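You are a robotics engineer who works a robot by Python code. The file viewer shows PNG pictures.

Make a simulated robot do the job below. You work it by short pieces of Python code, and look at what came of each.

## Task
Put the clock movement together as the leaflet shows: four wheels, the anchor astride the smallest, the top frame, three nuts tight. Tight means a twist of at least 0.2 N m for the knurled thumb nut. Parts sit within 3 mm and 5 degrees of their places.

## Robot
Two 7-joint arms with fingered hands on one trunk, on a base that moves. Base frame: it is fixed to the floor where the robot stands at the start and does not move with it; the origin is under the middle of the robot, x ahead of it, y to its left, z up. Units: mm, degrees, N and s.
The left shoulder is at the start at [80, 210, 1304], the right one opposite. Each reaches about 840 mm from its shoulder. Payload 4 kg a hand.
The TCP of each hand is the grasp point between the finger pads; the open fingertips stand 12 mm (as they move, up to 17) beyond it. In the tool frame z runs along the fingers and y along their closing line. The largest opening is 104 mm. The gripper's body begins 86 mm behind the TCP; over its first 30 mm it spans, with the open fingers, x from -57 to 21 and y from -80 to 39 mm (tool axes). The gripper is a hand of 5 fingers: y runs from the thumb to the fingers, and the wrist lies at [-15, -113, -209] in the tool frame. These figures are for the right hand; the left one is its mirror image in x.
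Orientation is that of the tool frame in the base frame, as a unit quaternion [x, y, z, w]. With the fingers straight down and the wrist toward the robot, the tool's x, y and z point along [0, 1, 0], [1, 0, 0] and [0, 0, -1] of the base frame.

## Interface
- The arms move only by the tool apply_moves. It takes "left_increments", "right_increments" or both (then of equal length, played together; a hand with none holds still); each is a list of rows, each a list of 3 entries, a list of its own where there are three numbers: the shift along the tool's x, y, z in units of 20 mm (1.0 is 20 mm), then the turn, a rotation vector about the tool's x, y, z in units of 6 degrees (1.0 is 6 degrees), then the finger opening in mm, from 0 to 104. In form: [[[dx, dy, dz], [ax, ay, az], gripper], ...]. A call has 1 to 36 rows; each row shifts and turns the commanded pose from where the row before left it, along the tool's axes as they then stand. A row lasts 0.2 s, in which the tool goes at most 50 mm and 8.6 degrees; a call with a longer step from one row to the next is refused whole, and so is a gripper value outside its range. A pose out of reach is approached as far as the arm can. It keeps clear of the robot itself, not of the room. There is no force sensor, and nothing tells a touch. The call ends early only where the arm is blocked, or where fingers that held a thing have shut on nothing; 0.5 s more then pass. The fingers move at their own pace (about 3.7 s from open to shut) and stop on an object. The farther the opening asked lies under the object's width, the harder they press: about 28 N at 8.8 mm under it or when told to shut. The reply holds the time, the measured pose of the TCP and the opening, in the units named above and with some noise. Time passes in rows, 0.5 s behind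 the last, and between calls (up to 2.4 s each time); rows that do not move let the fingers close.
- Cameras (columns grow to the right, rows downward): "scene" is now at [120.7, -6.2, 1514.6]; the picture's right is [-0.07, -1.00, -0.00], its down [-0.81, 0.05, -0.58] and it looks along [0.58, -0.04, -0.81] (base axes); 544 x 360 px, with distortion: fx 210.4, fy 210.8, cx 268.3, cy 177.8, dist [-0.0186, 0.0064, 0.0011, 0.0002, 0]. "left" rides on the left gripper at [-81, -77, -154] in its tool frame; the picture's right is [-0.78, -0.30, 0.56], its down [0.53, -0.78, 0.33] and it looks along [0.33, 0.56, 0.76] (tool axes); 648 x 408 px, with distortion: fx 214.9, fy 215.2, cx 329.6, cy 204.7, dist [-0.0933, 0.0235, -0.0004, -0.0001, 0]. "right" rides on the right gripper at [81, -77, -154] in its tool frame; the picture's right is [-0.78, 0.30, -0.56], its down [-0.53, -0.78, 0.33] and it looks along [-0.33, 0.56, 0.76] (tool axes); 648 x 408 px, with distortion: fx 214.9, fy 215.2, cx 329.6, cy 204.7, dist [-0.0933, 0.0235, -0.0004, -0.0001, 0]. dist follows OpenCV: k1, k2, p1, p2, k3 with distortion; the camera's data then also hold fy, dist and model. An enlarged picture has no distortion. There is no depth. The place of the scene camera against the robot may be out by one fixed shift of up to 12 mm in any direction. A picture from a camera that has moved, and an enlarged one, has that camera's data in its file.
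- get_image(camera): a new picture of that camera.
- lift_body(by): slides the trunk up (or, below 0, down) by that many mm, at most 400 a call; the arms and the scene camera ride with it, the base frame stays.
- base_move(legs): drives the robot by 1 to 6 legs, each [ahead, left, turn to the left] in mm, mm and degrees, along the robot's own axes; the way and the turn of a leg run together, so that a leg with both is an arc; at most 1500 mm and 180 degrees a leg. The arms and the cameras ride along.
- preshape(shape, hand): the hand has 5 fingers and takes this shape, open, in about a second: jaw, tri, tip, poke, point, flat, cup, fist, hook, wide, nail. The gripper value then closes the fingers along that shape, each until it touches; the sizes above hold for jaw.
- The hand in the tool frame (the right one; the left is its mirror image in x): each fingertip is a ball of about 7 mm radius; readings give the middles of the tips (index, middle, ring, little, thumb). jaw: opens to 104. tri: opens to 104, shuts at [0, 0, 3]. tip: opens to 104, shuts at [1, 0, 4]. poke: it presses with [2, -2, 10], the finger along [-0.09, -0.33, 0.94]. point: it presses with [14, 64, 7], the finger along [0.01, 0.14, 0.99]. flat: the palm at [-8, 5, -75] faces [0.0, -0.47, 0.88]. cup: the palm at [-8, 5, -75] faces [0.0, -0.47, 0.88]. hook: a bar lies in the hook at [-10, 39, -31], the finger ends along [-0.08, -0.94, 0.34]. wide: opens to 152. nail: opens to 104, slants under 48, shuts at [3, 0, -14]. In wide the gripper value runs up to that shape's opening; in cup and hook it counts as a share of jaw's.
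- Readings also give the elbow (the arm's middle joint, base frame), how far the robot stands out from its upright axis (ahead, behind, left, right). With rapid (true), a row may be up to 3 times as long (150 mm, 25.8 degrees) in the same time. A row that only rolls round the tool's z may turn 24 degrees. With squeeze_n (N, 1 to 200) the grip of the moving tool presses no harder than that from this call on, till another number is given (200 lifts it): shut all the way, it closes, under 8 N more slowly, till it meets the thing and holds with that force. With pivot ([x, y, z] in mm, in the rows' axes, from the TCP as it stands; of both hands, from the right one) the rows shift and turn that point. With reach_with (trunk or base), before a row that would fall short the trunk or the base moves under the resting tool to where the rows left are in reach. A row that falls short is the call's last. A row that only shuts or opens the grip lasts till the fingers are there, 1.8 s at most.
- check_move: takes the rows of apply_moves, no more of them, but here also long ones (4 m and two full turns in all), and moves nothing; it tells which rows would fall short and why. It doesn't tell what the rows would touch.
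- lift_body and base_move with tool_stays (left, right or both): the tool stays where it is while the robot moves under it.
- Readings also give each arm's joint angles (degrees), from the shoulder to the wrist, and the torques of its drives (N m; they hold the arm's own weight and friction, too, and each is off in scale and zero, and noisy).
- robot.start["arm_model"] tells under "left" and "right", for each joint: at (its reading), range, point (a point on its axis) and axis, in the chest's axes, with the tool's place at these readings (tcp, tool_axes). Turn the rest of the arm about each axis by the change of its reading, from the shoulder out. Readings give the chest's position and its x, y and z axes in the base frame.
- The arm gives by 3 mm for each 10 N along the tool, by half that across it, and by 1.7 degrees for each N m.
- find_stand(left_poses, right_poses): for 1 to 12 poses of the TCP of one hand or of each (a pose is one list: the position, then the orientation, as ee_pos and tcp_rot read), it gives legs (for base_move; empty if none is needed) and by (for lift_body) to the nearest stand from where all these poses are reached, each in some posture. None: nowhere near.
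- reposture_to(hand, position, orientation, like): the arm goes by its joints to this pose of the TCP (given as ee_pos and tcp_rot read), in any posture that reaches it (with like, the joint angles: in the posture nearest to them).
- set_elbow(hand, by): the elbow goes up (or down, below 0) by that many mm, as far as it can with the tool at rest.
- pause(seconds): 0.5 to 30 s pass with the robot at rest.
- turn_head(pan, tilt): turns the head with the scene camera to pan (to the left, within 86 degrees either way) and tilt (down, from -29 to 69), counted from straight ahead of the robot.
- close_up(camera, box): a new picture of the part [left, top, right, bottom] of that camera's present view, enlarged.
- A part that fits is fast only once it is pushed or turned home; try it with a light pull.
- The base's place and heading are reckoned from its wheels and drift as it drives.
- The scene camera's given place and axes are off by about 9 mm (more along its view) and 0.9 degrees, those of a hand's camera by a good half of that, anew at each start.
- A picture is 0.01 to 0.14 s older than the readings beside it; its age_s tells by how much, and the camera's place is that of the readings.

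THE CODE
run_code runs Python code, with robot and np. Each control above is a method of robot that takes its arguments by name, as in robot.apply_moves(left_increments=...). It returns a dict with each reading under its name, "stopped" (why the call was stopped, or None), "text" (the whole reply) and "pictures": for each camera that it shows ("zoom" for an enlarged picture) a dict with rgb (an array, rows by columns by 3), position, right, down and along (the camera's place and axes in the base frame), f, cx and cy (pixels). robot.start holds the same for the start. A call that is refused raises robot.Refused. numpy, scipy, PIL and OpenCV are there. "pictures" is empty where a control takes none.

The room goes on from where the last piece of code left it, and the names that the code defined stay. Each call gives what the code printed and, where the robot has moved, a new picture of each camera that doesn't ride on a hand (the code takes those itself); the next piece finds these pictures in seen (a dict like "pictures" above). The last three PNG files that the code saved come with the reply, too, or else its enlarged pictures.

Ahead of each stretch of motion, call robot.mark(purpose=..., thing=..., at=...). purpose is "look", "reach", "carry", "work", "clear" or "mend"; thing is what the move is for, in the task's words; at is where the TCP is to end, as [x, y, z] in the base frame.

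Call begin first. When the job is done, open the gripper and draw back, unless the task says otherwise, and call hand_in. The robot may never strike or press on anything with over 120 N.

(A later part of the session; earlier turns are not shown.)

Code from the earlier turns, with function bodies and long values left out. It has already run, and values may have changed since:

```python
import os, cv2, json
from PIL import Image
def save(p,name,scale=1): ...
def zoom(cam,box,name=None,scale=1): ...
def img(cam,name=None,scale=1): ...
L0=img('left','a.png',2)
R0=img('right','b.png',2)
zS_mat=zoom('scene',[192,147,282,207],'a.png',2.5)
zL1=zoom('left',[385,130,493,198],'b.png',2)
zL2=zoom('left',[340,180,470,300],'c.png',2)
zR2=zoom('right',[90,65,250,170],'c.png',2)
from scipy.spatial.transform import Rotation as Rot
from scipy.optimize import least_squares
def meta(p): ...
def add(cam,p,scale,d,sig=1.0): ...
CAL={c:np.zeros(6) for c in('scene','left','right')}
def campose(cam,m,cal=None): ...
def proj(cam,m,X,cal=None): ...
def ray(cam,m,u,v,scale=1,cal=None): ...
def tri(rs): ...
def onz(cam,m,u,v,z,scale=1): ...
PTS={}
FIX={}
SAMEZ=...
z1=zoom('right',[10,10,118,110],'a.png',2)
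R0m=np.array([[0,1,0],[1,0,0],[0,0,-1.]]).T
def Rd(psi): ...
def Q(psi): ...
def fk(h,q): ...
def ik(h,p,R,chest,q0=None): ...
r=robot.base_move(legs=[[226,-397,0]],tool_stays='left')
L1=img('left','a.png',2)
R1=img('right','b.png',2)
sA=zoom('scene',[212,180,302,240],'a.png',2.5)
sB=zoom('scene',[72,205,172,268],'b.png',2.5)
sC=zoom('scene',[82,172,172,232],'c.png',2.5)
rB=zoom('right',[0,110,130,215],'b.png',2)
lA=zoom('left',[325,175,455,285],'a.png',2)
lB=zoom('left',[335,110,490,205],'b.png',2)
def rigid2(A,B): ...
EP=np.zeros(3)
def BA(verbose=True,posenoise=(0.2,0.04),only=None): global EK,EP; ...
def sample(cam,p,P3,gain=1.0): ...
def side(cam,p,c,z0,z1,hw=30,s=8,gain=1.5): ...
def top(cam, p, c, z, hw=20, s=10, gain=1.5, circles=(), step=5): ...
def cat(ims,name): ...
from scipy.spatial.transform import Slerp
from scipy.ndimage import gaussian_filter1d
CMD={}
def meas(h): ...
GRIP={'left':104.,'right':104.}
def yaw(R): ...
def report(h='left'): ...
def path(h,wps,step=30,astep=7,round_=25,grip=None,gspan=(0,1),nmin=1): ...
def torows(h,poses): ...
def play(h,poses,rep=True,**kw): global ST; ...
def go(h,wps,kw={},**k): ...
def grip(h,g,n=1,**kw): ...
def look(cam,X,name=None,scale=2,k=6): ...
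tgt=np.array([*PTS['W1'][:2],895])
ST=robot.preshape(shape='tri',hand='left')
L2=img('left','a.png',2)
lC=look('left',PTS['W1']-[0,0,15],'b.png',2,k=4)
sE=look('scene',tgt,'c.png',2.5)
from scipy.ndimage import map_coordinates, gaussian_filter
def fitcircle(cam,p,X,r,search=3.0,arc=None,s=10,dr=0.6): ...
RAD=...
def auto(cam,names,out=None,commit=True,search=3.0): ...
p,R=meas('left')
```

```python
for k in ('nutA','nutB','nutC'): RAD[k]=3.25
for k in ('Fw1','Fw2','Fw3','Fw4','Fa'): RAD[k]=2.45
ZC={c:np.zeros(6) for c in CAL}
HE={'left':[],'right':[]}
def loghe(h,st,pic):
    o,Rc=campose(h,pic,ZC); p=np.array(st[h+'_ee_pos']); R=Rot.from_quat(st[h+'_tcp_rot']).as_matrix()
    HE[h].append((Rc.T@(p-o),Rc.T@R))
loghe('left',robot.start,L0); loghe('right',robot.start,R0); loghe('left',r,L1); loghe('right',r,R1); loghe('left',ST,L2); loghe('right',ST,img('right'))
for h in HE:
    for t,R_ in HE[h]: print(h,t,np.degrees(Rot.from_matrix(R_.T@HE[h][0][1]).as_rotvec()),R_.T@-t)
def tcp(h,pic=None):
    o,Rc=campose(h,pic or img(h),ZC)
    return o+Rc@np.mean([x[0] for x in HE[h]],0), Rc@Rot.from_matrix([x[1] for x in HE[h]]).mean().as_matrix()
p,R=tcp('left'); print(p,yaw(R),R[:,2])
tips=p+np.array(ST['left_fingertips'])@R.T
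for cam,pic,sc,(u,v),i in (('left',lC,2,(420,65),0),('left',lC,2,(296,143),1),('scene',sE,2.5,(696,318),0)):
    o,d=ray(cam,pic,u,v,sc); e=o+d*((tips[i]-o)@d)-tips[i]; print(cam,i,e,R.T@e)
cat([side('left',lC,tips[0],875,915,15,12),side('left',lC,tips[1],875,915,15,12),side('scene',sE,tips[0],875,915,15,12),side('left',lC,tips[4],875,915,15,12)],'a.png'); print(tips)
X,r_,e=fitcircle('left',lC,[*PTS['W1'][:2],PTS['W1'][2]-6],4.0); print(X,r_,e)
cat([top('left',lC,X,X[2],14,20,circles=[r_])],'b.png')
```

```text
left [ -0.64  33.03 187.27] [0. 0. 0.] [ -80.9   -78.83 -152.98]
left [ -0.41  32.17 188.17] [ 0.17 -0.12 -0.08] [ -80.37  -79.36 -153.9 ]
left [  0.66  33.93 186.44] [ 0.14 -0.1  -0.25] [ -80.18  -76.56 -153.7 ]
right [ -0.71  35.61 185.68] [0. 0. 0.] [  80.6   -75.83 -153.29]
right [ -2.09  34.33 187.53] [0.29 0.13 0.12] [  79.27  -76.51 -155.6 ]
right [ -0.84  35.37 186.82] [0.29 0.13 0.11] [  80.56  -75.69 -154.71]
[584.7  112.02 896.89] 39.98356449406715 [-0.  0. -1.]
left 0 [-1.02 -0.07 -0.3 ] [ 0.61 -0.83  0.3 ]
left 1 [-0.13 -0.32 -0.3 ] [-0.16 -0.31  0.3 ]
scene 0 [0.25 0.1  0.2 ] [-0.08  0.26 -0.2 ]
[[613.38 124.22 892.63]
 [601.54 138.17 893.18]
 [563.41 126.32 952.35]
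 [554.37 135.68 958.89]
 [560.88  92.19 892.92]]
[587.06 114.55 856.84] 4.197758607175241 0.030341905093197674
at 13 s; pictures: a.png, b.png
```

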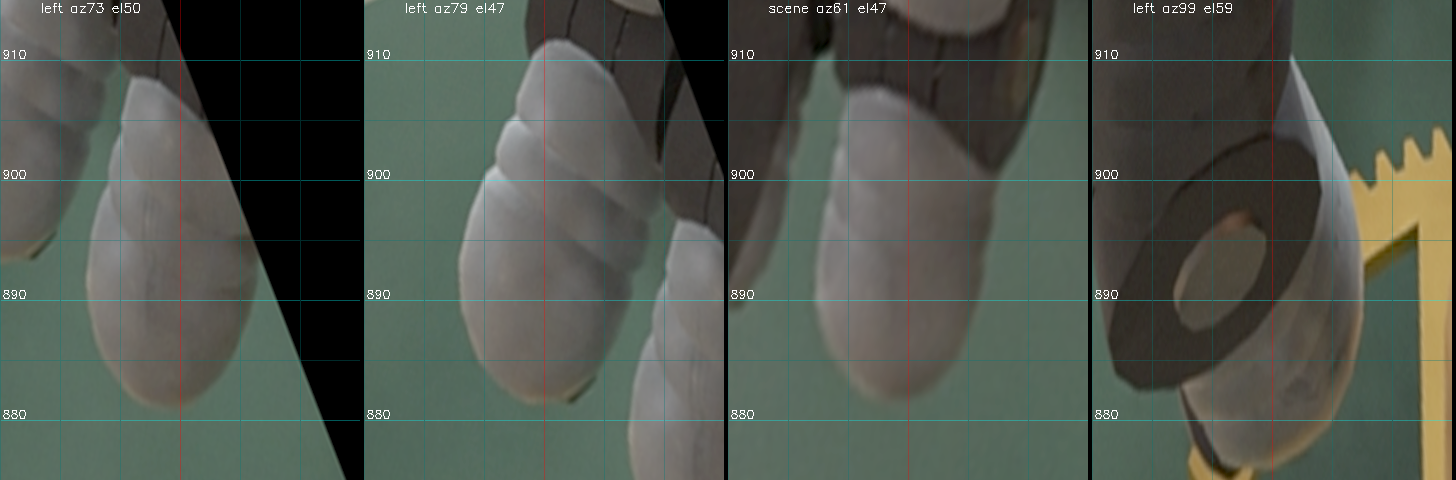

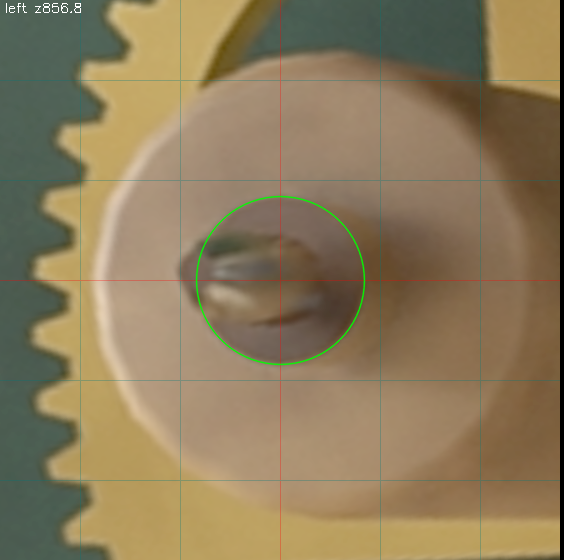

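```python
RCT={}
Rl=campose('left',L0,ZC)[1].T@R0m; Rr=campose('right',R0,ZC)[1].T@R0m
M=np.diag([-1,1,1.]); print(np.degrees(Rot.from_matrix(Rl.T@(M@Rr@M)).as_rotvec()))
RCT['left']=Rot.from_matrix([x[1] for x in HE['left']]+[M@x[1]@M for x in HE['right']]).mean().as_matrix(); RCT['right']=M@RCT['left']@M
print(np.degrees(Rot.from_matrix(Rl.T@RCT['left']).as_rotvec()))
OFF={'left':np.array([-80.6,-77.1,-154]),'right':np.array([80.6,-77.1,-154])}
def tcp(h,pic=None):
    o,Rc=campose(h,pic or img(h),ZC); R=Rc@RCT[h]; return o-R@OFF[h],R
p,R=tcp('left'); print(p,yaw(R),np.round(R[:,2],4).tolist())
tips=p+np.array(ST['left_fingertips'])@R.T
FIX['t0']=(tips[0],0.6); FIX['t1']=(tips[1],0.6)
add('left',lC,2,dict(t0=(420,65),t1=(296,143)),3); add('scene',sE,2.5,dict(t0=(696,318)),3)
# arbor shoulders, from every picture that shows them
for pic in (zS_mat,zL1,zL2,zR2,z1): pic['epoch']=0
def e0(X): return Rot.from_euler('z',EP[2],degrees=True).apply(X)+[EP[0],EP[1],0]
rowsim=[]
for n in ('W1','W2','W3','W4','An'):
    X0=PTS[n]+[0.5,0.2,-5.5]; PTS[n+'s']=X0; ims=[]
    for cam,pic in (('scene',zS_mat),('left',zL1),('left',zL2),('right',zR2),('right',z1),('scene',sB),('scene',sC),('left',lA),('left',lB),('left',look('left',X0))):
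        Xp=e0(X0) if pic.get('epoch',1)==0 else X0
        u,v=proj(cam,pic,Xp); H,W=pic['rgb'].shape[:2]
        if not(12<u<W-12 and 12<v<H-12): continue
        X,r_,e=fitcircle(cam,pic,Xp,4.1,1.2,dr=.4); ok=e<0.1 and abs(r_-4.1)<.25
        print(n,cam,(X-Xp)[:2],round(r_,2),round(e,2),ok); ims.append(top(cam,pic,X,X[2],10,8,circles=[r_]))
        if ok: add(cam,pic,1,{n+'s':tuple(proj(cam,pic,X))},1.5)
    rowsim.append(np.hstack(ims))
Wm=max(i.shape[1] for i in rowsim); Image.fromarray(np.vstack([np.pad(i,((0,2),(0,Wm-i.shape[1]),(0,0))) for i in rowsim])).save('a.png')
SAMEZ.append(['W1s','W2s','W3s','W4s','Ans'])
BA(only=['W1','W1s','W2s','W3s','W4s','Ans','nutA','B1','Fw1','t0','t1'])
```

```text
[ 0.06 -0.01 -0.09]
[0.05 0.08 0.05]
[583.64 111.41 896.44] 40.04525211895005 [-0.0002, 0.0039, -1.0]
W1 scene [-0.29  0.39] 4.18 0.15 False
W1 left [0.02 0.46] 4.17 0.07 True
W1 right [-0.16 -0.31] 4.13 0.09 True
W1 right [-0.23 -0.38] 4.13 0.08 True
W1 scene [ 0.32 -0.22] 4.19 0.08 True
W1 left [0.12 0.48] 4.15 0.03 True
W1 left [ 0.52 -0.09] 4.19 0.03 True
W2 scene [-1.56 -0.19] 4.17 0.11 False
W2 left [-0.97  0.08] 4.23 0.08 True
W2 right [-0.78 -0.7 ] 4.08 0.13 False
W2 scene [-1.42 -0.92] 4.21 0.2 False
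W2 left [-0.67  0.27] 4.16 0.09 True
W2 left [-0.24 -0.1 ] 4.2 0.04 True
W3 scene [-0.71  0.7 ] 4.2 0.2 False
W3 left [-0.18  0.46] 4.14 0.13 False
W3 right [-0.54 -0.35] 4.28 0.15 False
W3 scene [0.15 0.07] 4.18 0.13 False
W3 left [-0.35  0.4 ] 4.18 0.15 False
W3 left [-0.75 -0.81] 4.05 0.12 False
W4 scene [-1.51  1.15] 3.99 0.17 False
W4 left [-1.32  0.15] 4.22 0.07 True
W4 right [-1.47  0.63] 3.95 0.17 False
W4 scene [-1.48 -1.31] 4.12 0.15 False
W4 scene [-0.8  -0.94] 4.21 0.16 False
W4 left [-0.96  0.06] 4.19 0.09 True
W4 left [-1.18  0.14] 4.18 0.06 True
An scene [-1.1   0.03] 4.24 0.08 True
An left [-0.65  0.23] 4.26 0.05 True
An right [-0.94 -0.74] 4.2 0.12 False
An scene [-0.22 -0.55] 4.25 0.09 True
An left [-0.4  0.2] 4.26 0.04 True
An left [-0.51  0.24] 4.22 0.05 True
An left [-0.04 -0.14] 4.21 0.02 True
scene [ -5.75   1.55 -11.45  -0.48   0.32   0.26] +- [1.08 1.25 1.3  0.08 0.07 0.07]
left [0.52 2.16 1.13 0.18 0.06 0.39] +- [0.52 0.5  1.03 0.08 0.07 0.07]
right [ 0.26 -0.74  1.38  0.27 -0.04 -0.  ] +- [1.11 0.91 1.02 0.09 0.06 0.08]
Ans [602.37  41.16 855.73] +- [0.44 0.58 0.97] res mm [0.1 0.2 0.1 0.1 0.1 0. ]
B1 [ 671.39 -321.65  816.72] +- [0.79 0.79 1.22] res mm [0.1 0.2 0.  0.1]
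Fw1 [751.18 222.68 808.81] +- [0.55 0.71 1.07] res mm [0.2 0.2 0.2 0.2 0.1]
W1 [585.79 114.01 862.36] +- [0.54 0.65 1.05] res mm [0.2 0.2 0.4 0.7 0.6]
W1s [586.87 114.75 855.71] +- [0.42 0.58 0.97] res mm [0.1 0.  0.1 0.1 0.1 0. ]
W2s [705.21   7.71 855.73] +- [0.53 0.63 0.98] res mm [0.3 0.1 0.1]
W4s [620.71 -25.94 855.81] +- [0.47 0.62 0.98] res mm [0.2 0.5 0.1]
nutA [643.2   59.09 804.09] +- [0.46 0.6  1.04] res mm [0.2 0.1 0.1 0.3 0.  0.1 0.2 0.2 0.1 0. ]
t0 [612.16 123.65 892.25] +- [0.42 0.5  0.54] res mm [0.1 1.1]
t1 [601.05 137.42 892.69] +- [0.43 0.53 0.54] res mm [0.1]
rms 0.492335591714382 epoch [ 1.58  3.94 -0.16]
at 13 s; pictures: a.png
```

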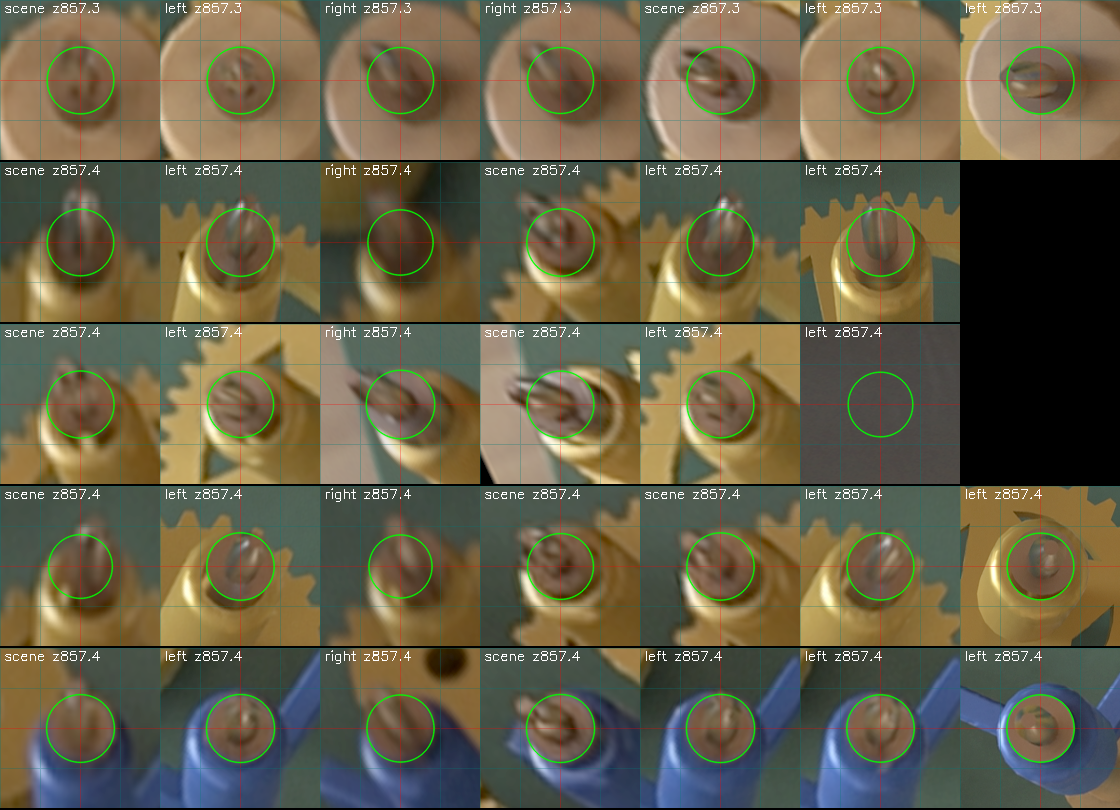

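```python
def sync(h='left'): CMD[h]=tcp(h)
def rep2(h='left'):
    p,R=tcp(h); print('  cam-tcp',p,'yaw %.2f'%yaw(R),'err',p-CMD[h][0],np.degrees(Rot.from_matrix(R@CMD[h][1].T).as_rotvec())); return p,R
sync()
R=Rd(40); g=np.array([*PTS['W1s'][:2],844])-R@[0,0.9,0]
robot.mark(purpose='reach',thing='big wheel',at=g.tolist())
go('left',[(g+[0,0,25],R),(g,R)],step=14,grip=34,gspan=(.6,1))
rep2()
pa=look('left',PTS['W1s']-[0,0,20],'a.png',2,k=3.5)
print(fitcircle('left',pa,PTS['W1s'],4.15,2))
```

```text
t 14.8 left pos [588.3 114.9 843.7] yaw 40.1 z-axis [-0.0025, -0.0054, -1.0] open 32.6 | meas-cmd [ 2.12  0.73 -0.3 ] [-0.31  0.15  0.1 ] stopped None
  tips [[-7.4, 24.3, 3.5], [8.7, 23.4, 4.0], [24.8, -7.0, -55.4], [36.5, -7.6, -62.3], [-0.4, -24.4, 2.8]] 
  q [ 30.1   5.6  20.7  90.6   6.3 -59.9 -13.4] tau [-0.59  6.44 -0.67  6.13  0.13  0.81  0.06] chest z 1303.8
  cam-tcp [586.84 113.34 842.75] yaw 40.02 err [ 0.66 -0.83 -1.25] [-0.28 -0.01  0.02]
(array([587.43, 115.16, 855.71]), np.float64(4.195907663224316), np.float64(0.0514124091926087))
at 15 s; pictures: scene, a.png
```

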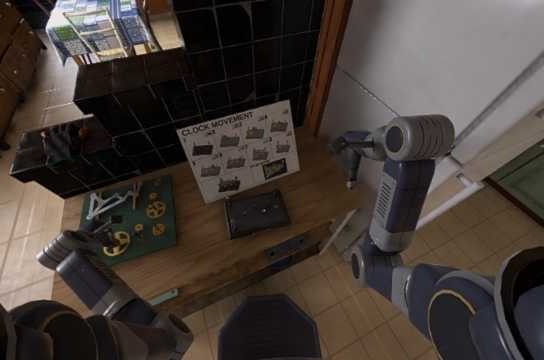

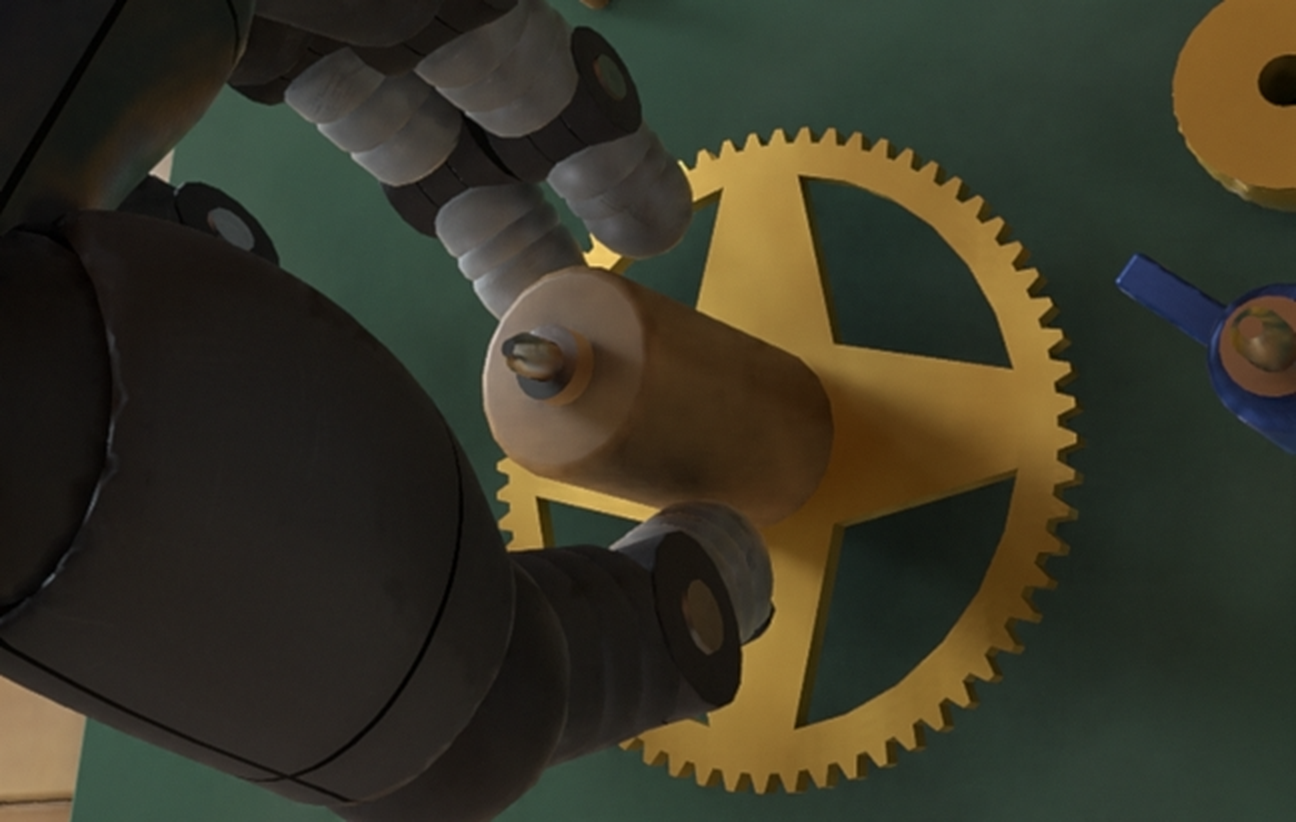

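```python
for k in ('W1s','W2s','W3s','W4s','Ans'): RAD[k]=4.15
auto('left',['nutA','nutB','nutC','peg3','W1s','W2s','W4s','Ans','Fa','Fw3'],'a.png',search=2)
BA(only=['W1s','W2s','Ans','nutA','B1'],posenoise=(0.4,0.1))
for k,v in EK.items(): print(k[0],np.array(k[1:4]),v)
def goldmask(im):
    im=im.astype(float); return (im[...,0]-im[...,2])/(im.sum(-1)+20)
def fitdisc(cam,p,X,rtip,out=False,depth=2.6):
    # tooth-periodic contrast band gives the disc's pitch circle
    th=np.radians(np.arange(0,360,.25)); c=np.array(X[:2],float)
    for it in range(3):
        rr=rtip-depth/2+np.arange(-5,5,.05)
        P3=np.stack([c[0]+rr[:,None]*np.cos(th),c[1]+rr[:,None]*np.sin(th),np.full((len(rr),len(th)),X[2])],-1)
        g=sample(cam,p,P3).astype(float); per=3.75/(rtip-depth/2)/np.radians(.25)
        d=np.sqrt((gaussian_filter(g,(2,2,0),order=(0,1,0),mode='wrap')**2).sum(-1)); d=gaussian_filter(d,(0,per),mode='wrap')
        dd=gaussian_filter1d(d,16,axis=0); re=rr[dd.argmax(0)]; w=dd.max(0)-dd.min(0); ok=w>0.35*np.percentile(w,85)
        E=(c+np.stack([re*np.cos(th),re*np.sin(th)],1))[ok][::4]
        f=least_squares(lambda x:np.hypot(*(E-x[:2]).T)-x[2],[*c,rtip-depth/2],loss='cauchy',f_scale=.2); c=f.x[:2]
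    return np.array([*c,X[2]]),f.x[2],np.median(abs(f.fun)),E
pa=look('left',PTS['W1s']-[0,0,30],k=3.5)
print(fitdisc('left',pa,[*PTS['W1s'][:2],810.7],43)[:3])
cat([top('left',pa,PTS['W1s'],810.7,50,8,circles=[43,12])],'b.png')
```

```text
left nutA [ 0.36 -0.16] r 3.32 e 0.02 ok
left nutB [ 0.71 -0.3 ] r 3.30 e 0.03 ok
left nutC [ 1.19 -0.46] r 3.36 e 0.02 ok
left peg3 [0.74 0.08] r 2.26 e 0.06 ok
left W1s [0.14 0.03] r 4.23 e 0.02 ok
left W2s [-2.26  1.32] r 4.40 e 0.17 REJECT
left W4s [-0.44  1.49] r 4.21 e 0.22 REJECT
left Ans [ 0.14 -0.23] r 4.24 e 0.01 ok
left Fa [ 1.05 -0.03] r 2.50 e 0.02 ok
left Fw3 [0.84 0.12] r 2.49 e 0.02 ok
scene [ -5.46   1.08 -11.4   -0.52   0.3    0.25] +- [1.38 1.41 1.73 0.1  0.1  0.12]
left [0.42 2.03 1.12 0.11 0.08 0.4 ] +- [0.55 0.57 1.3  0.1  0.09 0.11]
right [ 0.3  -1.05  1.61  0.25 -0.07 -0.06] +- [1.44 1.09 1.32 0.13 0.1  0.12]
Ans [602.2   41.06 855.84] +- [0.52 0.79 1.15] res mm [0.1 0.2 0.1 0.1 0.1 0.  0. ]
B1 [ 671.31 -321.77  816.42] +- [1.11 1.1  1.48] res mm [0.2 0.2 0.  0.1]
W1s [586.67 114.64 855.85] +- [0.49 0.79 1.15] res mm [0.1 0.  0.1 0.1 0.1 0.1 0. ]
W2s [704.99   7.62 855.85] +- [0.64 0.85 1.16] res mm [0.3 0.1 0.1]
nutA [643.03  59.02 804.11] +- [0.55 0.82 1.23] res mm [0.2 0.  0.1 0.3 0.1 0.1 0.1 0.1 0.1 0.  0. ]
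rms 0.4782477937001461 epoch [ 1.63  3.85 -0.13]
scene [ 120.7   -6.2 1514.6] [-0.   -0.08  0.04  0.02 -0.01 -0.03]
left [ 470.    59.9 1183.8] [-0.13  0.02 -0.07  0.03  0.   -0.03]
right [ 362.6 -142.4 1249.7] [ 0.23  0.01 -0.26 -0.02 -0.03  0.05]
scene [ 336.9 -394.1 1514.7] [-0.15  0.02  0.12 -0.02  0.01  0.02]
right [ 581.  -526.6 1251.3] [-0.22 -0.03  0.27  0.04  0.03 -0.05]
left [ 454.5   70.3 1184.5] [ 0.1  -0.1  -0.22  0.06  0.01  0.01]
left [ 576.5   -0.5 1050. ] [ 0.09  0.11 -0.01  0.01 -0.01  0.04]
scene [ 336.6 -394.  1514.7] [ 0.13  0.06 -0.18 -0.01  0.01  0.02]
left [579.6   2.7 997.4] [-0.05  0.01  0.33 -0.09  0.01  0.01]
(array([586.92, 114.1 , 810.7 ]), np.float64(41.583573789178836), np.float64(0.06937555930348083))
at 15 s; pictures: a.png, b.png
```

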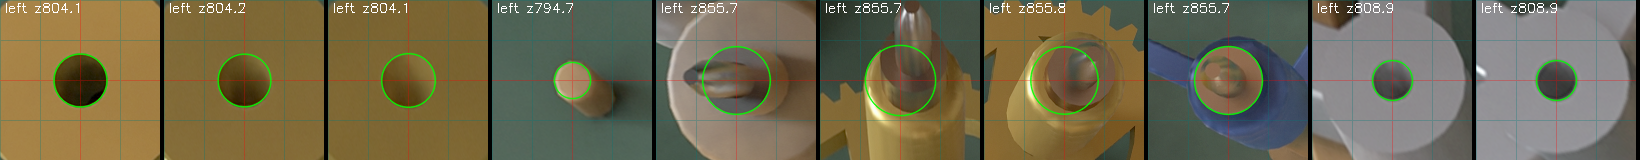

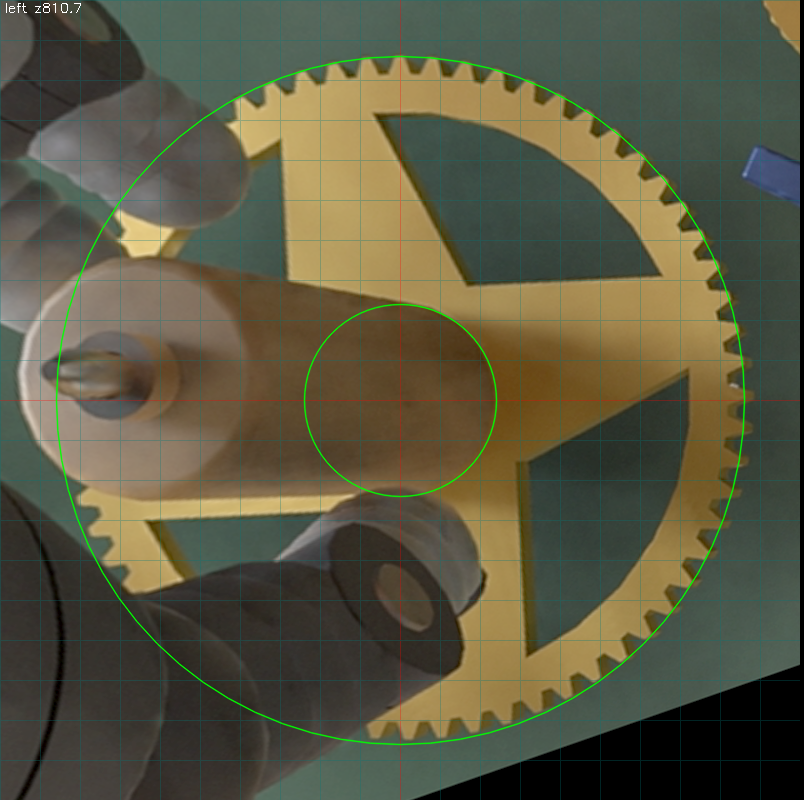

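```python
p,R=rep2(); print('axis in tool',R.T@(PTS['W1s']-p))
ref1=dict(s=fitcircle('left',look('left',PTS['W1s']),PTS['W1s'],4.15,2)[0],d=fitdisc('left',pa,[*PTS['W1s'][:2],810.7],43)[:2],tcp=(p,R),pic=pa); print(ref1['s'],ref1['d'])
grip('left',0,n=1,squeeze_n=15)
pb=look('left',PTS['W1s']-[0,0,30],'a.png',k=3.5)
print(fitcircle('left',look('left',PTS['W1s']),PTS['W1s'],4.15,2),fitdisc('left',pb,[*PTS['W1s'][:2],810.7],43)[:3]); rep2()
```

```text
cam-tcp [586.85 113.28 842.88] yaw 40.01 err [ 0.67 -0.88 -1.12] [-0.27 -0.01  0.01]
axis in tool [  1.11   0.7  -12.97]
[586.89 114.73 855.85] (array([586.92, 114.1 , 810.7 ]), np.float64(41.583573789178836))
t 16.4 left pos [588.1 115.2 843.8] yaw 40.1 z-axis [-0.0025, -0.0054, -1.0] open 16.3 | meas-cmd [ 1.92  1.03 -0.2 ] [-0.31  0.15  0.1 ] stopped None
  tips [[-8.5, 13.6, 4.5], [9.0, 14.8, 4.6], [25.4, -6.9, -59.8], [36.0, -8.0, -66.5], [0.0, -16.5, 1.4]] 
  q [ 30.1   5.7  20.7  90.6   6.3 -60.  -13.4] tau [-0.28  7.06 -0.52  6.59  0.22  0.89  0.02] chest z 1303.8
(array([587.17, 115.43, 855.85]), np.float64(4.206179996065891), np.float64(0.03687521612271771)) (array([586.65, 114.28, 810.7 ]), np.float64(41.51016042386859), np.float64(0.060569340367191415))
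  cam-tcp [586.61 113.72 842.9 ] yaw 40.02 err [ 0.44 -0.45 -1.1 ] [-0.26 -0.    0.02]
at 16 s; pictures: scene, a.png
```

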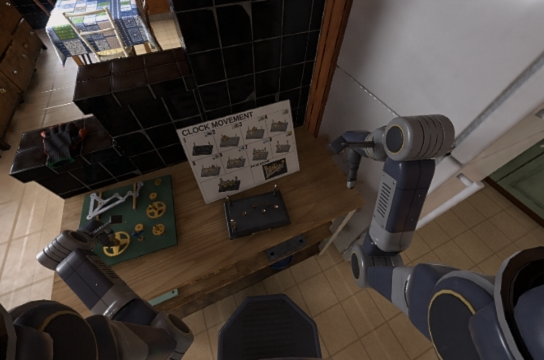

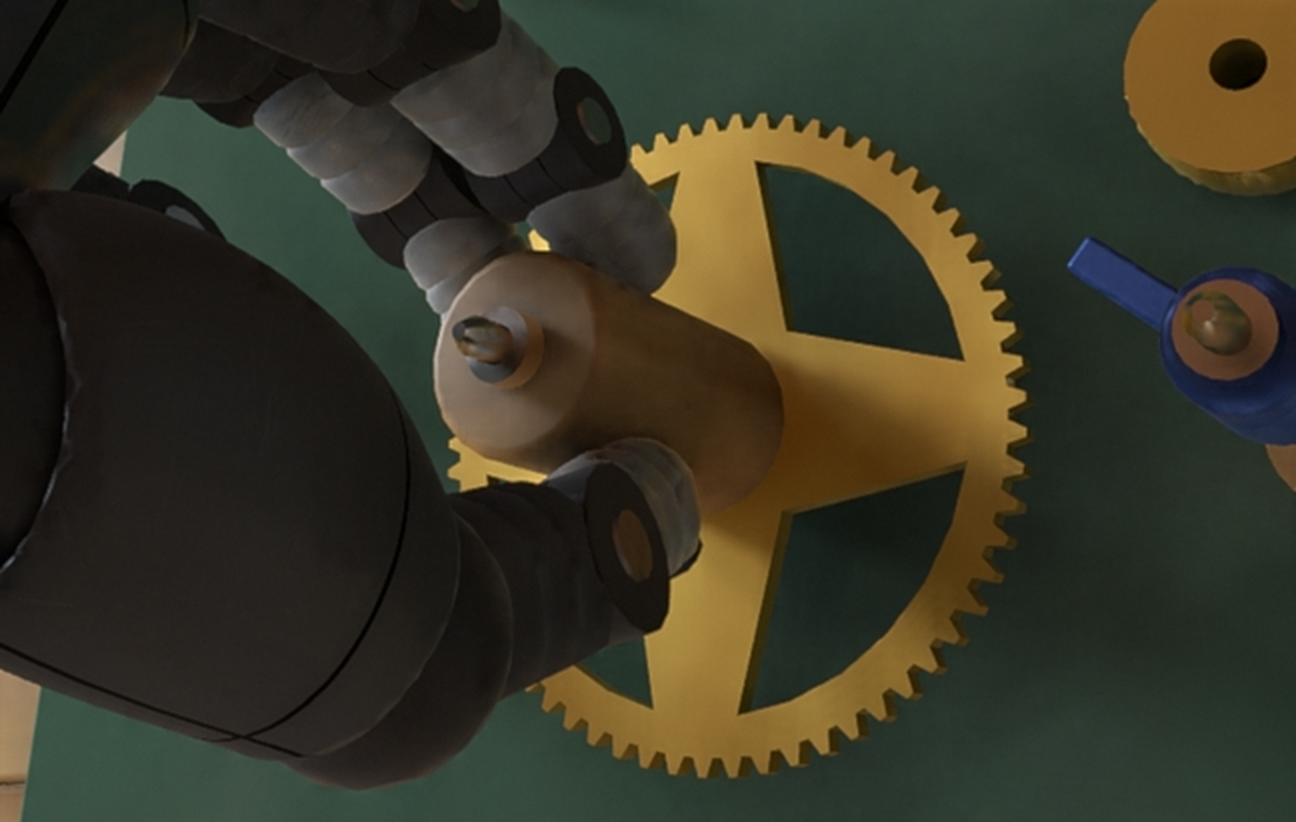

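```python
p,R=CMD['left']; R2=Rd(22); b=PTS['B1']
robot.mark(purpose='carry',thing='big wheel',at=[b[0],b[1],855])
go('left',[(p+[0,0,40],R),(p+[5,-30,115],R),([b[0]-8,b[1]+10,962],R2),([b[0]-1,b[1]-1,905],R2)],step=36,round_=30)
pb=look('left',CMD['left'][0]-[0,0,30],'a.png',k=3)
pr=look('right',CMD['left'][0]-[0,0,10],'b.png',k=2.5)
ps=look('scene',CMD['left'][0]-[0,0,10],'c.png',k=4)
```

```text
t 21.2 left pos [ 671.6 -322.1  907.3] yaw 22.3 z-axis [-0.0022, -0.0033, -1.0] open 15.5 | meas-cmd [1.29 0.67 2.3 ] [-0.19  0.13  0.33] stopped None
  tips [[-8.9, 9.3, 3.0], [8.7, 17.4, 4.1], [25.3, -5.1, -65.5], [36.9, -5.1, -70.0], [1.6, -15.1, 1.6]] 
  q [-17.3  11.2 -19.1  97.7 -27.  -87.1  54.4] tau [-0.54  8.99 -0.4   6.12 -0.87  0.56  0.01] chest z 1303.3
at 21 s; pictures: scene, a.png, b.png, c.png
```

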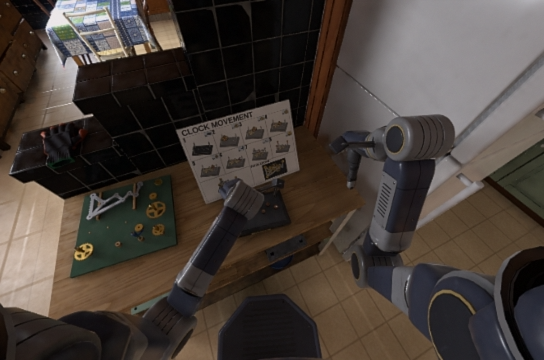

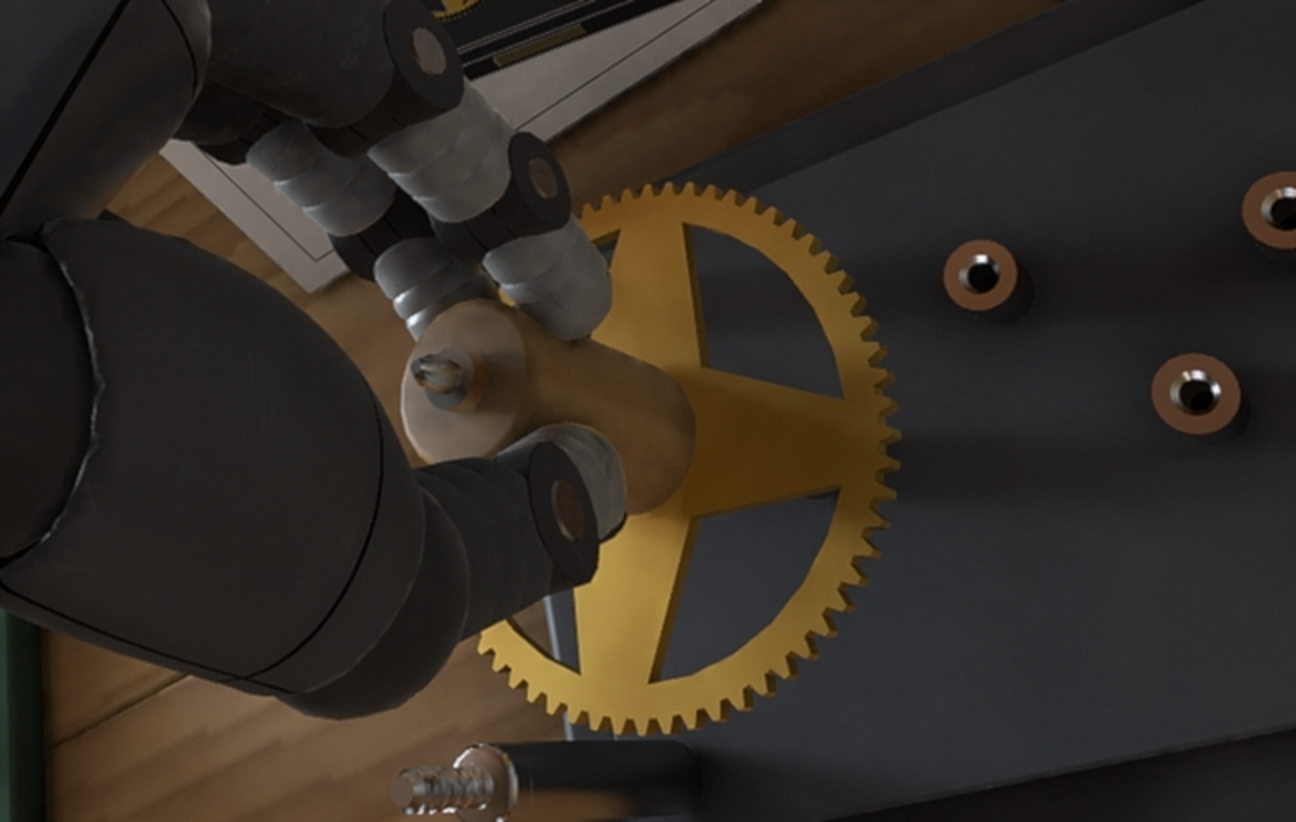

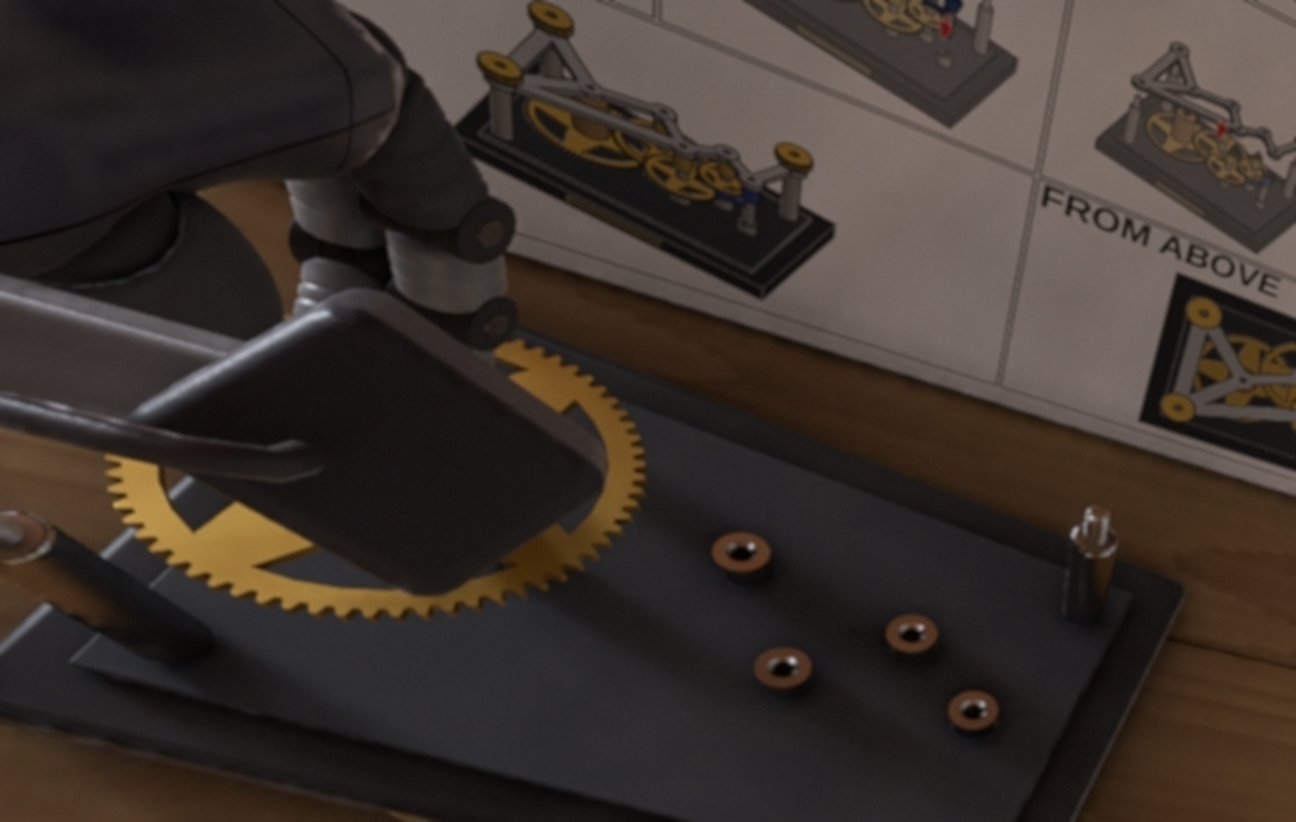

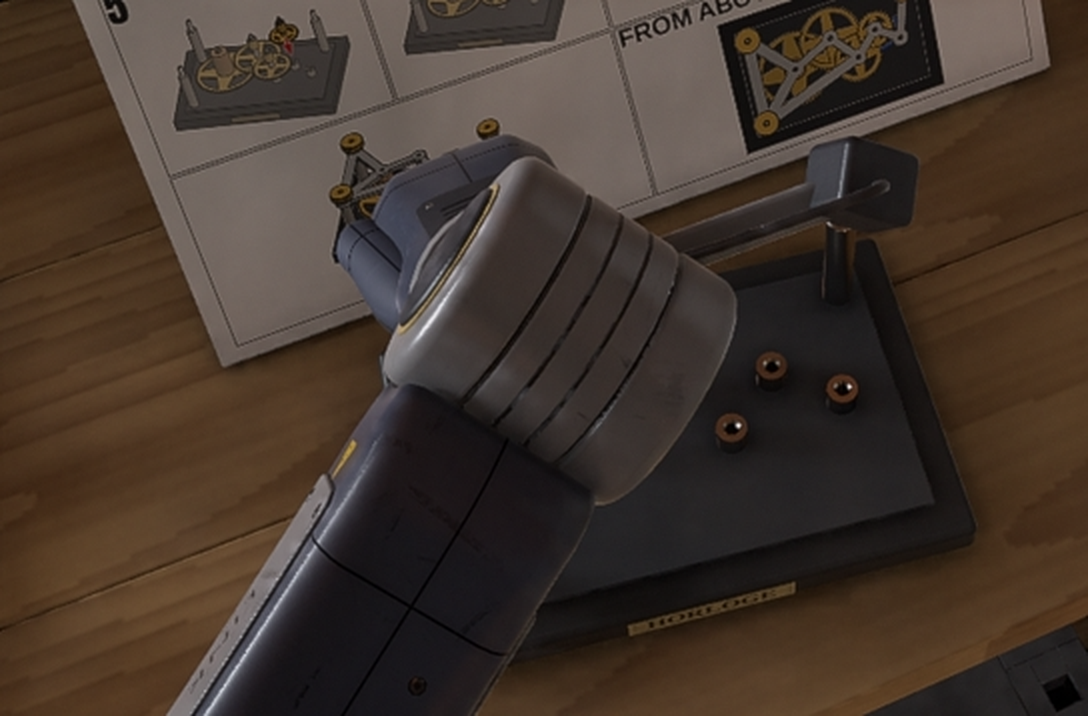

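```python
auto('left',['B2','B3','B4','B5'],'a.png',search=3)
auto('right',['B2','B3','B4','B5'],search=2); auto('scene',['B3','B4','B5','nutA','nutB','Fp1','Fp2'],search=2)
BA(only=['B1','B2','B3','B4','B5','W2s'],posenoise=(0.4,0.1))
for k,v in list(EK.items())[-3:]: print(k[0],np.array(k[1:4]),v)
def wheelpose(S0_,h,rp,rtip,out=None,search=5,extra=()):
    ps=look('left',S0_); Xs,rs,es=fitcircle('left',ps,S0_,4.2,search,dr=.4)
    D0=np.array([Xs[0],Xs[1],S0_[2]-h]); pd=look('left',D0,k=min(6,3.5*43/rtip))
    Xd,rd,ed,E=fitdisc('left',pd,D0,rtip); o,_=campose('left',pd)
    E3=np.c_[E,np.full(len(E),D0[2])]; O=np.tile(o,(len(E),1))
    for cam in extra:
        pe=look(cam,D0,k=4); Xe,re_,ee,E2=fitdisc(cam,pe,Xd,rtip); print(cam,Xe,re_,ee)
        E3=np.r_[E3,np.c_[E2,np.full(len(E2),D0[2])]]; O=np.r_[O,np.tile(campose(cam,pe)[0],(len(E2),1))]
    D=E3-O; ds=(Xs-o)/np.linalg.norm(Xs-o)
    def res(x):
        n=np.array([x[3],x[4],1]); n/=np.linalg.norm(n); c=x[:3]-h*n
        P=O+D*(((c-O)@n)/(D@n))[:,None]
        return np.r_[np.linalg.norm(P-c,axis=1)-rp,np.tile(np.cross(x[:3]-o,ds),30)]
    f=least_squares(res,[*Xs,*((Xs-Xd)[:2]/h)],loss='cauchy',f_scale=.2); x=f.x; n=np.array([x[3],x[4],1]); n/=np.linalg.norm(n)
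    print('shoulder fit',Xs,round(rs,2),round(es,2),'disc fit',Xd,round(rd,2),round(ed,2)); print('shoulder',x[:3],'tilt deg',np.degrees(x[3:]),'res',np.median(abs(f.fun)),'lower shoulder',x[:3]-51*n,'tip',x[:3]-60*n)
    if out: cat([top('left',ps,Xs,Xs[2],14,12,circles=[rs]),top('left',pd,Xd,Xd[2],int(rtip+6),7,circles=[rd])],out)
    return x[:3],n
p,R=rep2()
S,n=wheelpose(p+R@[3,1,-13],46.2,41.81,43,'b.png'); print(R.T@(S-p),R.T@n)
```

```text
left B2 [-0.96  0.1 ] r 6.52 e 0.02 ok
left B3 [-0.95  0.1 ] r 6.50 e 0.02 ok
left B4 [-1.03  0.2 ] r 6.50 e 0.02 ok
left B5 [-1.05  0.35] r 6.48 e 0.02 ok
right B2 [ 1.41 -0.47] r 6.58 e 0.02 ok
right B3 [ 1.36 -0.57] r 6.57 e 0.03 ok
right B4 [ 1.51 -0.45] r 6.58 e 0.02 ok
right B5 [ 1.52 -0.38] r 6.58 e 0.02 ok
scene B3 [0.18 0.19] r 6.52 e 0.03 ok
scene B4 [0.23 0.22] r 6.52 e 0.03 ok
scene B5 [0.38 0.24] r 6.53 e 0.04 ok
scene nutA [0.06 0.06] r 3.22 e 0.03 ok
scene nutB [ 0.13 -0.17] r 3.21 e 0.04 ok
scene Fp1 [-0.01  0.01] r 3.10 e 0.05 ok
scene Fp2 [0.05 0.04] r 3.07 e 0.05 ok
scene [ -5.46   1.57 -11.45  -0.52   0.31   0.32] +- [1.14 1.28 1.4  0.09 0.08 0.08]
left [0.41 2.03 0.96 0.13 0.09 0.44] +- [0.54 0.57 1.28 0.09 0.08 0.09]
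right [-0.21 -0.52  1.32  0.18 -0.09 -0.  ] +- [1.25 0.98 1.15 0.11 0.09 0.1 ]
B1 [ 670.92 -321.75  816.21] +- [0.79 0.9  1.3 ] res mm [0.1 0.2 0.  0.1]
B2 [ 700.03 -360.56  816.11] +- [0.84 0.92 1.31] res mm [0.2 0.4 0.3 0.1 0.  0. ]
B3 [ 674.91 -392.48  816.16] +- [0.84 0.92 1.31] res mm [0.1 0.2 0.1 0.1 0.  0.1 0.1]
B4 [ 702.92 -410.88  816.15] +- [0.88 0.94 1.31] res mm [0.  0.1 0.  0.  0.  0.1]
B5 [ 690.29 -440.22  816.2 ] +- [0.89 0.95 1.31] res mm [0.2 0.  0.1 0.1 0.  0.1 0.1]
W2s [704.83   7.47 855.97] +- [0.59 0.82 1.14] res mm [0.3 0.1 0.1]
rms 0.4682086400949653 epoch [ 1.27  4.01 -0.15]
left [ 626.6 -426.8 1061.5] [-0.04 -0.22 -0.07  0.03  0.   -0.06]
right [ 581.8 -528.  1249.8] [-0.1   0.13 -0.11 -0.07 -0.08 -0.01]
scene [ 337.1 -395.2 1514.6] [ 0.08  0.01 -0.12 -0.01  0.    0.01]
  cam-tcp [ 667.21 -322.98  907.46] yaw 22.25 err [-3.1  -0.21  2.46] [0.01 0.09 0.25]
shoulder fit [ 664.25 -316.55  920.46] 4.23 0.22 disc fit [ 664.54 -320.81  874.26] 40.57 0.13
shoulder [ 664.27 -316.5   920.32] tilt deg [-1.37  4.5 ] res 0.1554365108755178 lower shoulder [ 665.49 -320.5   869.49] tip [ 665.7  -321.2   860.52]
[  7.11  -0.28 -12.86] [ 0.08  0.01 -1.  ]
at 21 s; pictures: a.png, b.png
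```

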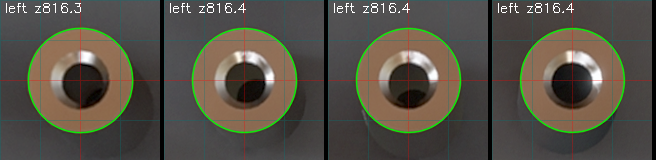

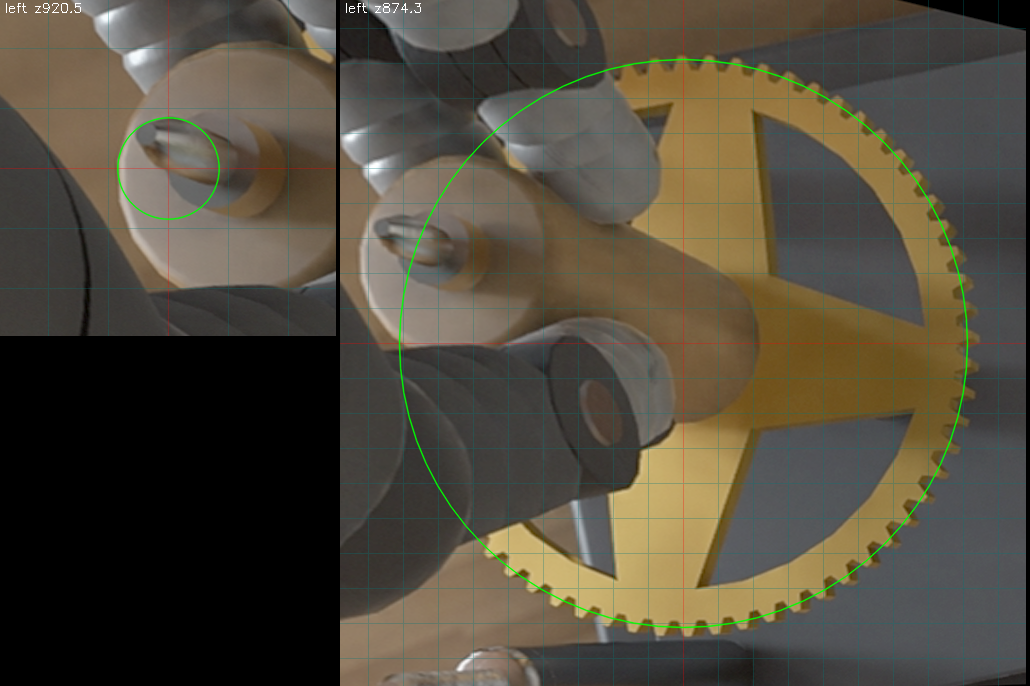

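```python
def pkey(cam,m): return (cam,)+tuple(m['position'])+tuple(m['along'])
def campose(cam,m,cal=None):
    c=(cal or CAL)[cam]
    if cal is None: c=c+EK.get(pkey(cam,m),0)
    R=np.stack([m['right'],m['down'],m['along']],1).astype(float)
    U,_,Vt=np.linalg.svd(R); R=U@Vt
    return np.asarray(m['position'],float)+R@c[:3], R@Rot.from_rotvec(np.radians(c[3:])).as_matrix()
def tcp(h,pic=None):
    pic=pic or img(h); e=EK.get(pkey(h,pic),np.zeros(6))
    o,Rc=campose(h,pic,{h:e}); R=Rc@RCT[h]; return o-R@OFF[h],R
rr_=robot.get_image(camera='left'); print(rr_.keys()); print(rr_['text'][:600])
p,R=rep2()
S,n=wheelpose(np.array([664.5,-320.7,920.5]),46.2,41.81,43,'b.png',search=1.5,extra=['right']); print(R.T@(S-p),R.T@n)
S,n=wheelpose(S,46.2,41.81,43,'a.png',search=1.5); print(R.T@(S-p),R.T@n)
```

```text
dict_keys(['stopped', 'text', 'taken', 'pictures'])
taken
  cam-tcp [ 667.49 -323.08  907.6 ] yaw 22.27 err [-2.82 -0.31  2.6 ] [-0.01  0.03  0.27]
right [ 664.94 -320.62  874.3 ] 41.02053432979771 0.13042800379593444
shoulder fit [ 665.34 -320.16  920.5 ] 4.02 0.04 disc fit [ 664.82 -320.97  874.3 ] 40.56 0.14
shoulder [ 666.83 -316.14  915.21] tilt deg [1.24 2.64] res 0.07513347930780157 lower shoulder [ 665.73 -318.49  864.27] tip [ 665.53 -318.9   855.28]
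[ 6.67  2.01 -7.6 ] [ 0.03  0.04 -1.  ]
shoulder fit [ 666.85 -316.2   915.21] 4.15 0.06 disc fit [ 665.96 -317.93  869.01] 41.72 0.17
shoulder [ 666.78 -316.34  915.34] tilt deg [1.22 2.48] res 0.047104057236179386 lower shoulder [ 665.7  -318.54  864.4 ] tip [ 665.51 -318.93  855.41]
[ 6.51  1.89 -7.74] [ 0.03  0.04 -1.  ]
at 21 s; pictures: b.png, a.png
```

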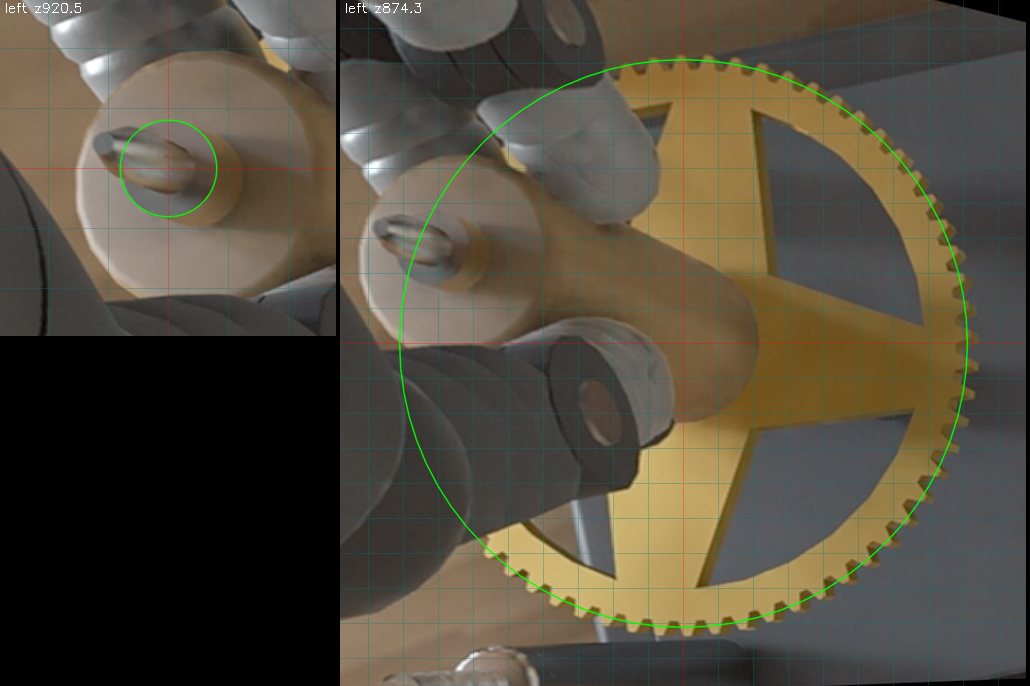

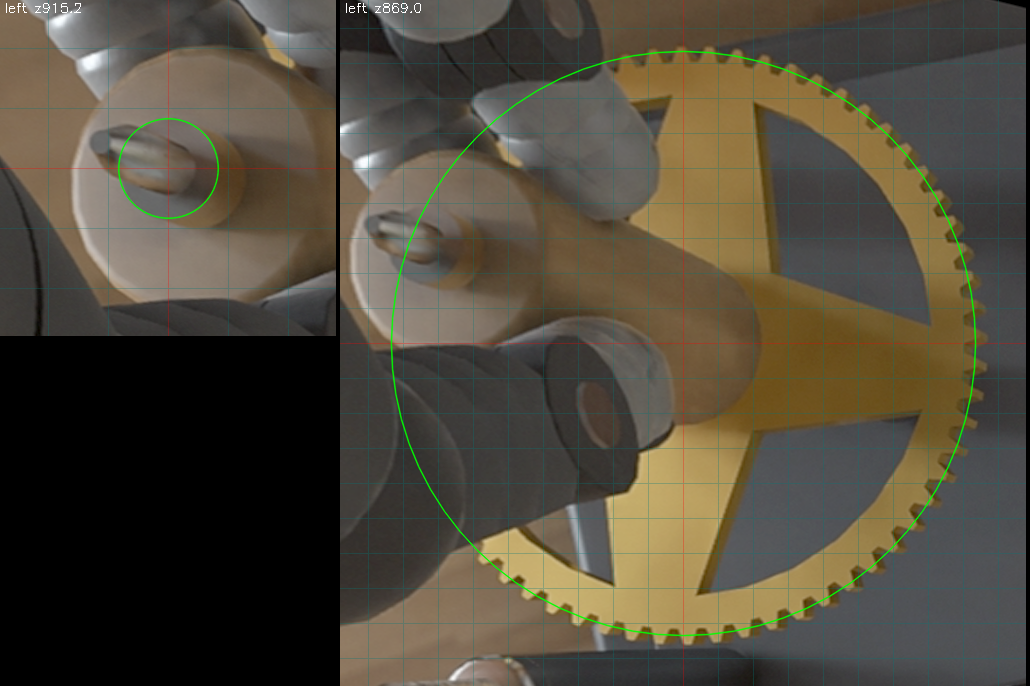

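```python
pn=look('left',CMD['left'][0]-[0,0,30],k=3)
for pic in (pb,pn):
    q=dict(pic); q.update({k:pn[k] for k in('position','right','down','along')})
    print(pic['position'],fitcircle('left',q,S,4.2,1.5,dr=.4),fitdisc('left',q,S-46.2*n,43)[:3])
ps=look('scene',[587,114,803]); cat([top('scene',ps,[586.7,114.6],804.8,14,14,circles=[8])],'a.png')
```

```text
[ 626.6 -426.8 1061.5] (array([ 666.84, -316.2 ,  915.34]), np.float64(4.129789664456427), np.float64(0.058717703508065267)) (array([ 665.99, -317.92,  869.2 ]), np.float64(41.73327879784374), np.float64(0.11505269703770438))
[ 626.6 -426.8 1061.5] (array([ 666.83, -316.23,  915.34]), np.float64(4.137146781626338), np.float64(0.06471573263514951)) (array([ 665.93, -317.96,  869.2 ]), np.float64(41.71004510565346), np.float64(0.11383284374814906))
at 21 s; pictures: a.png
```

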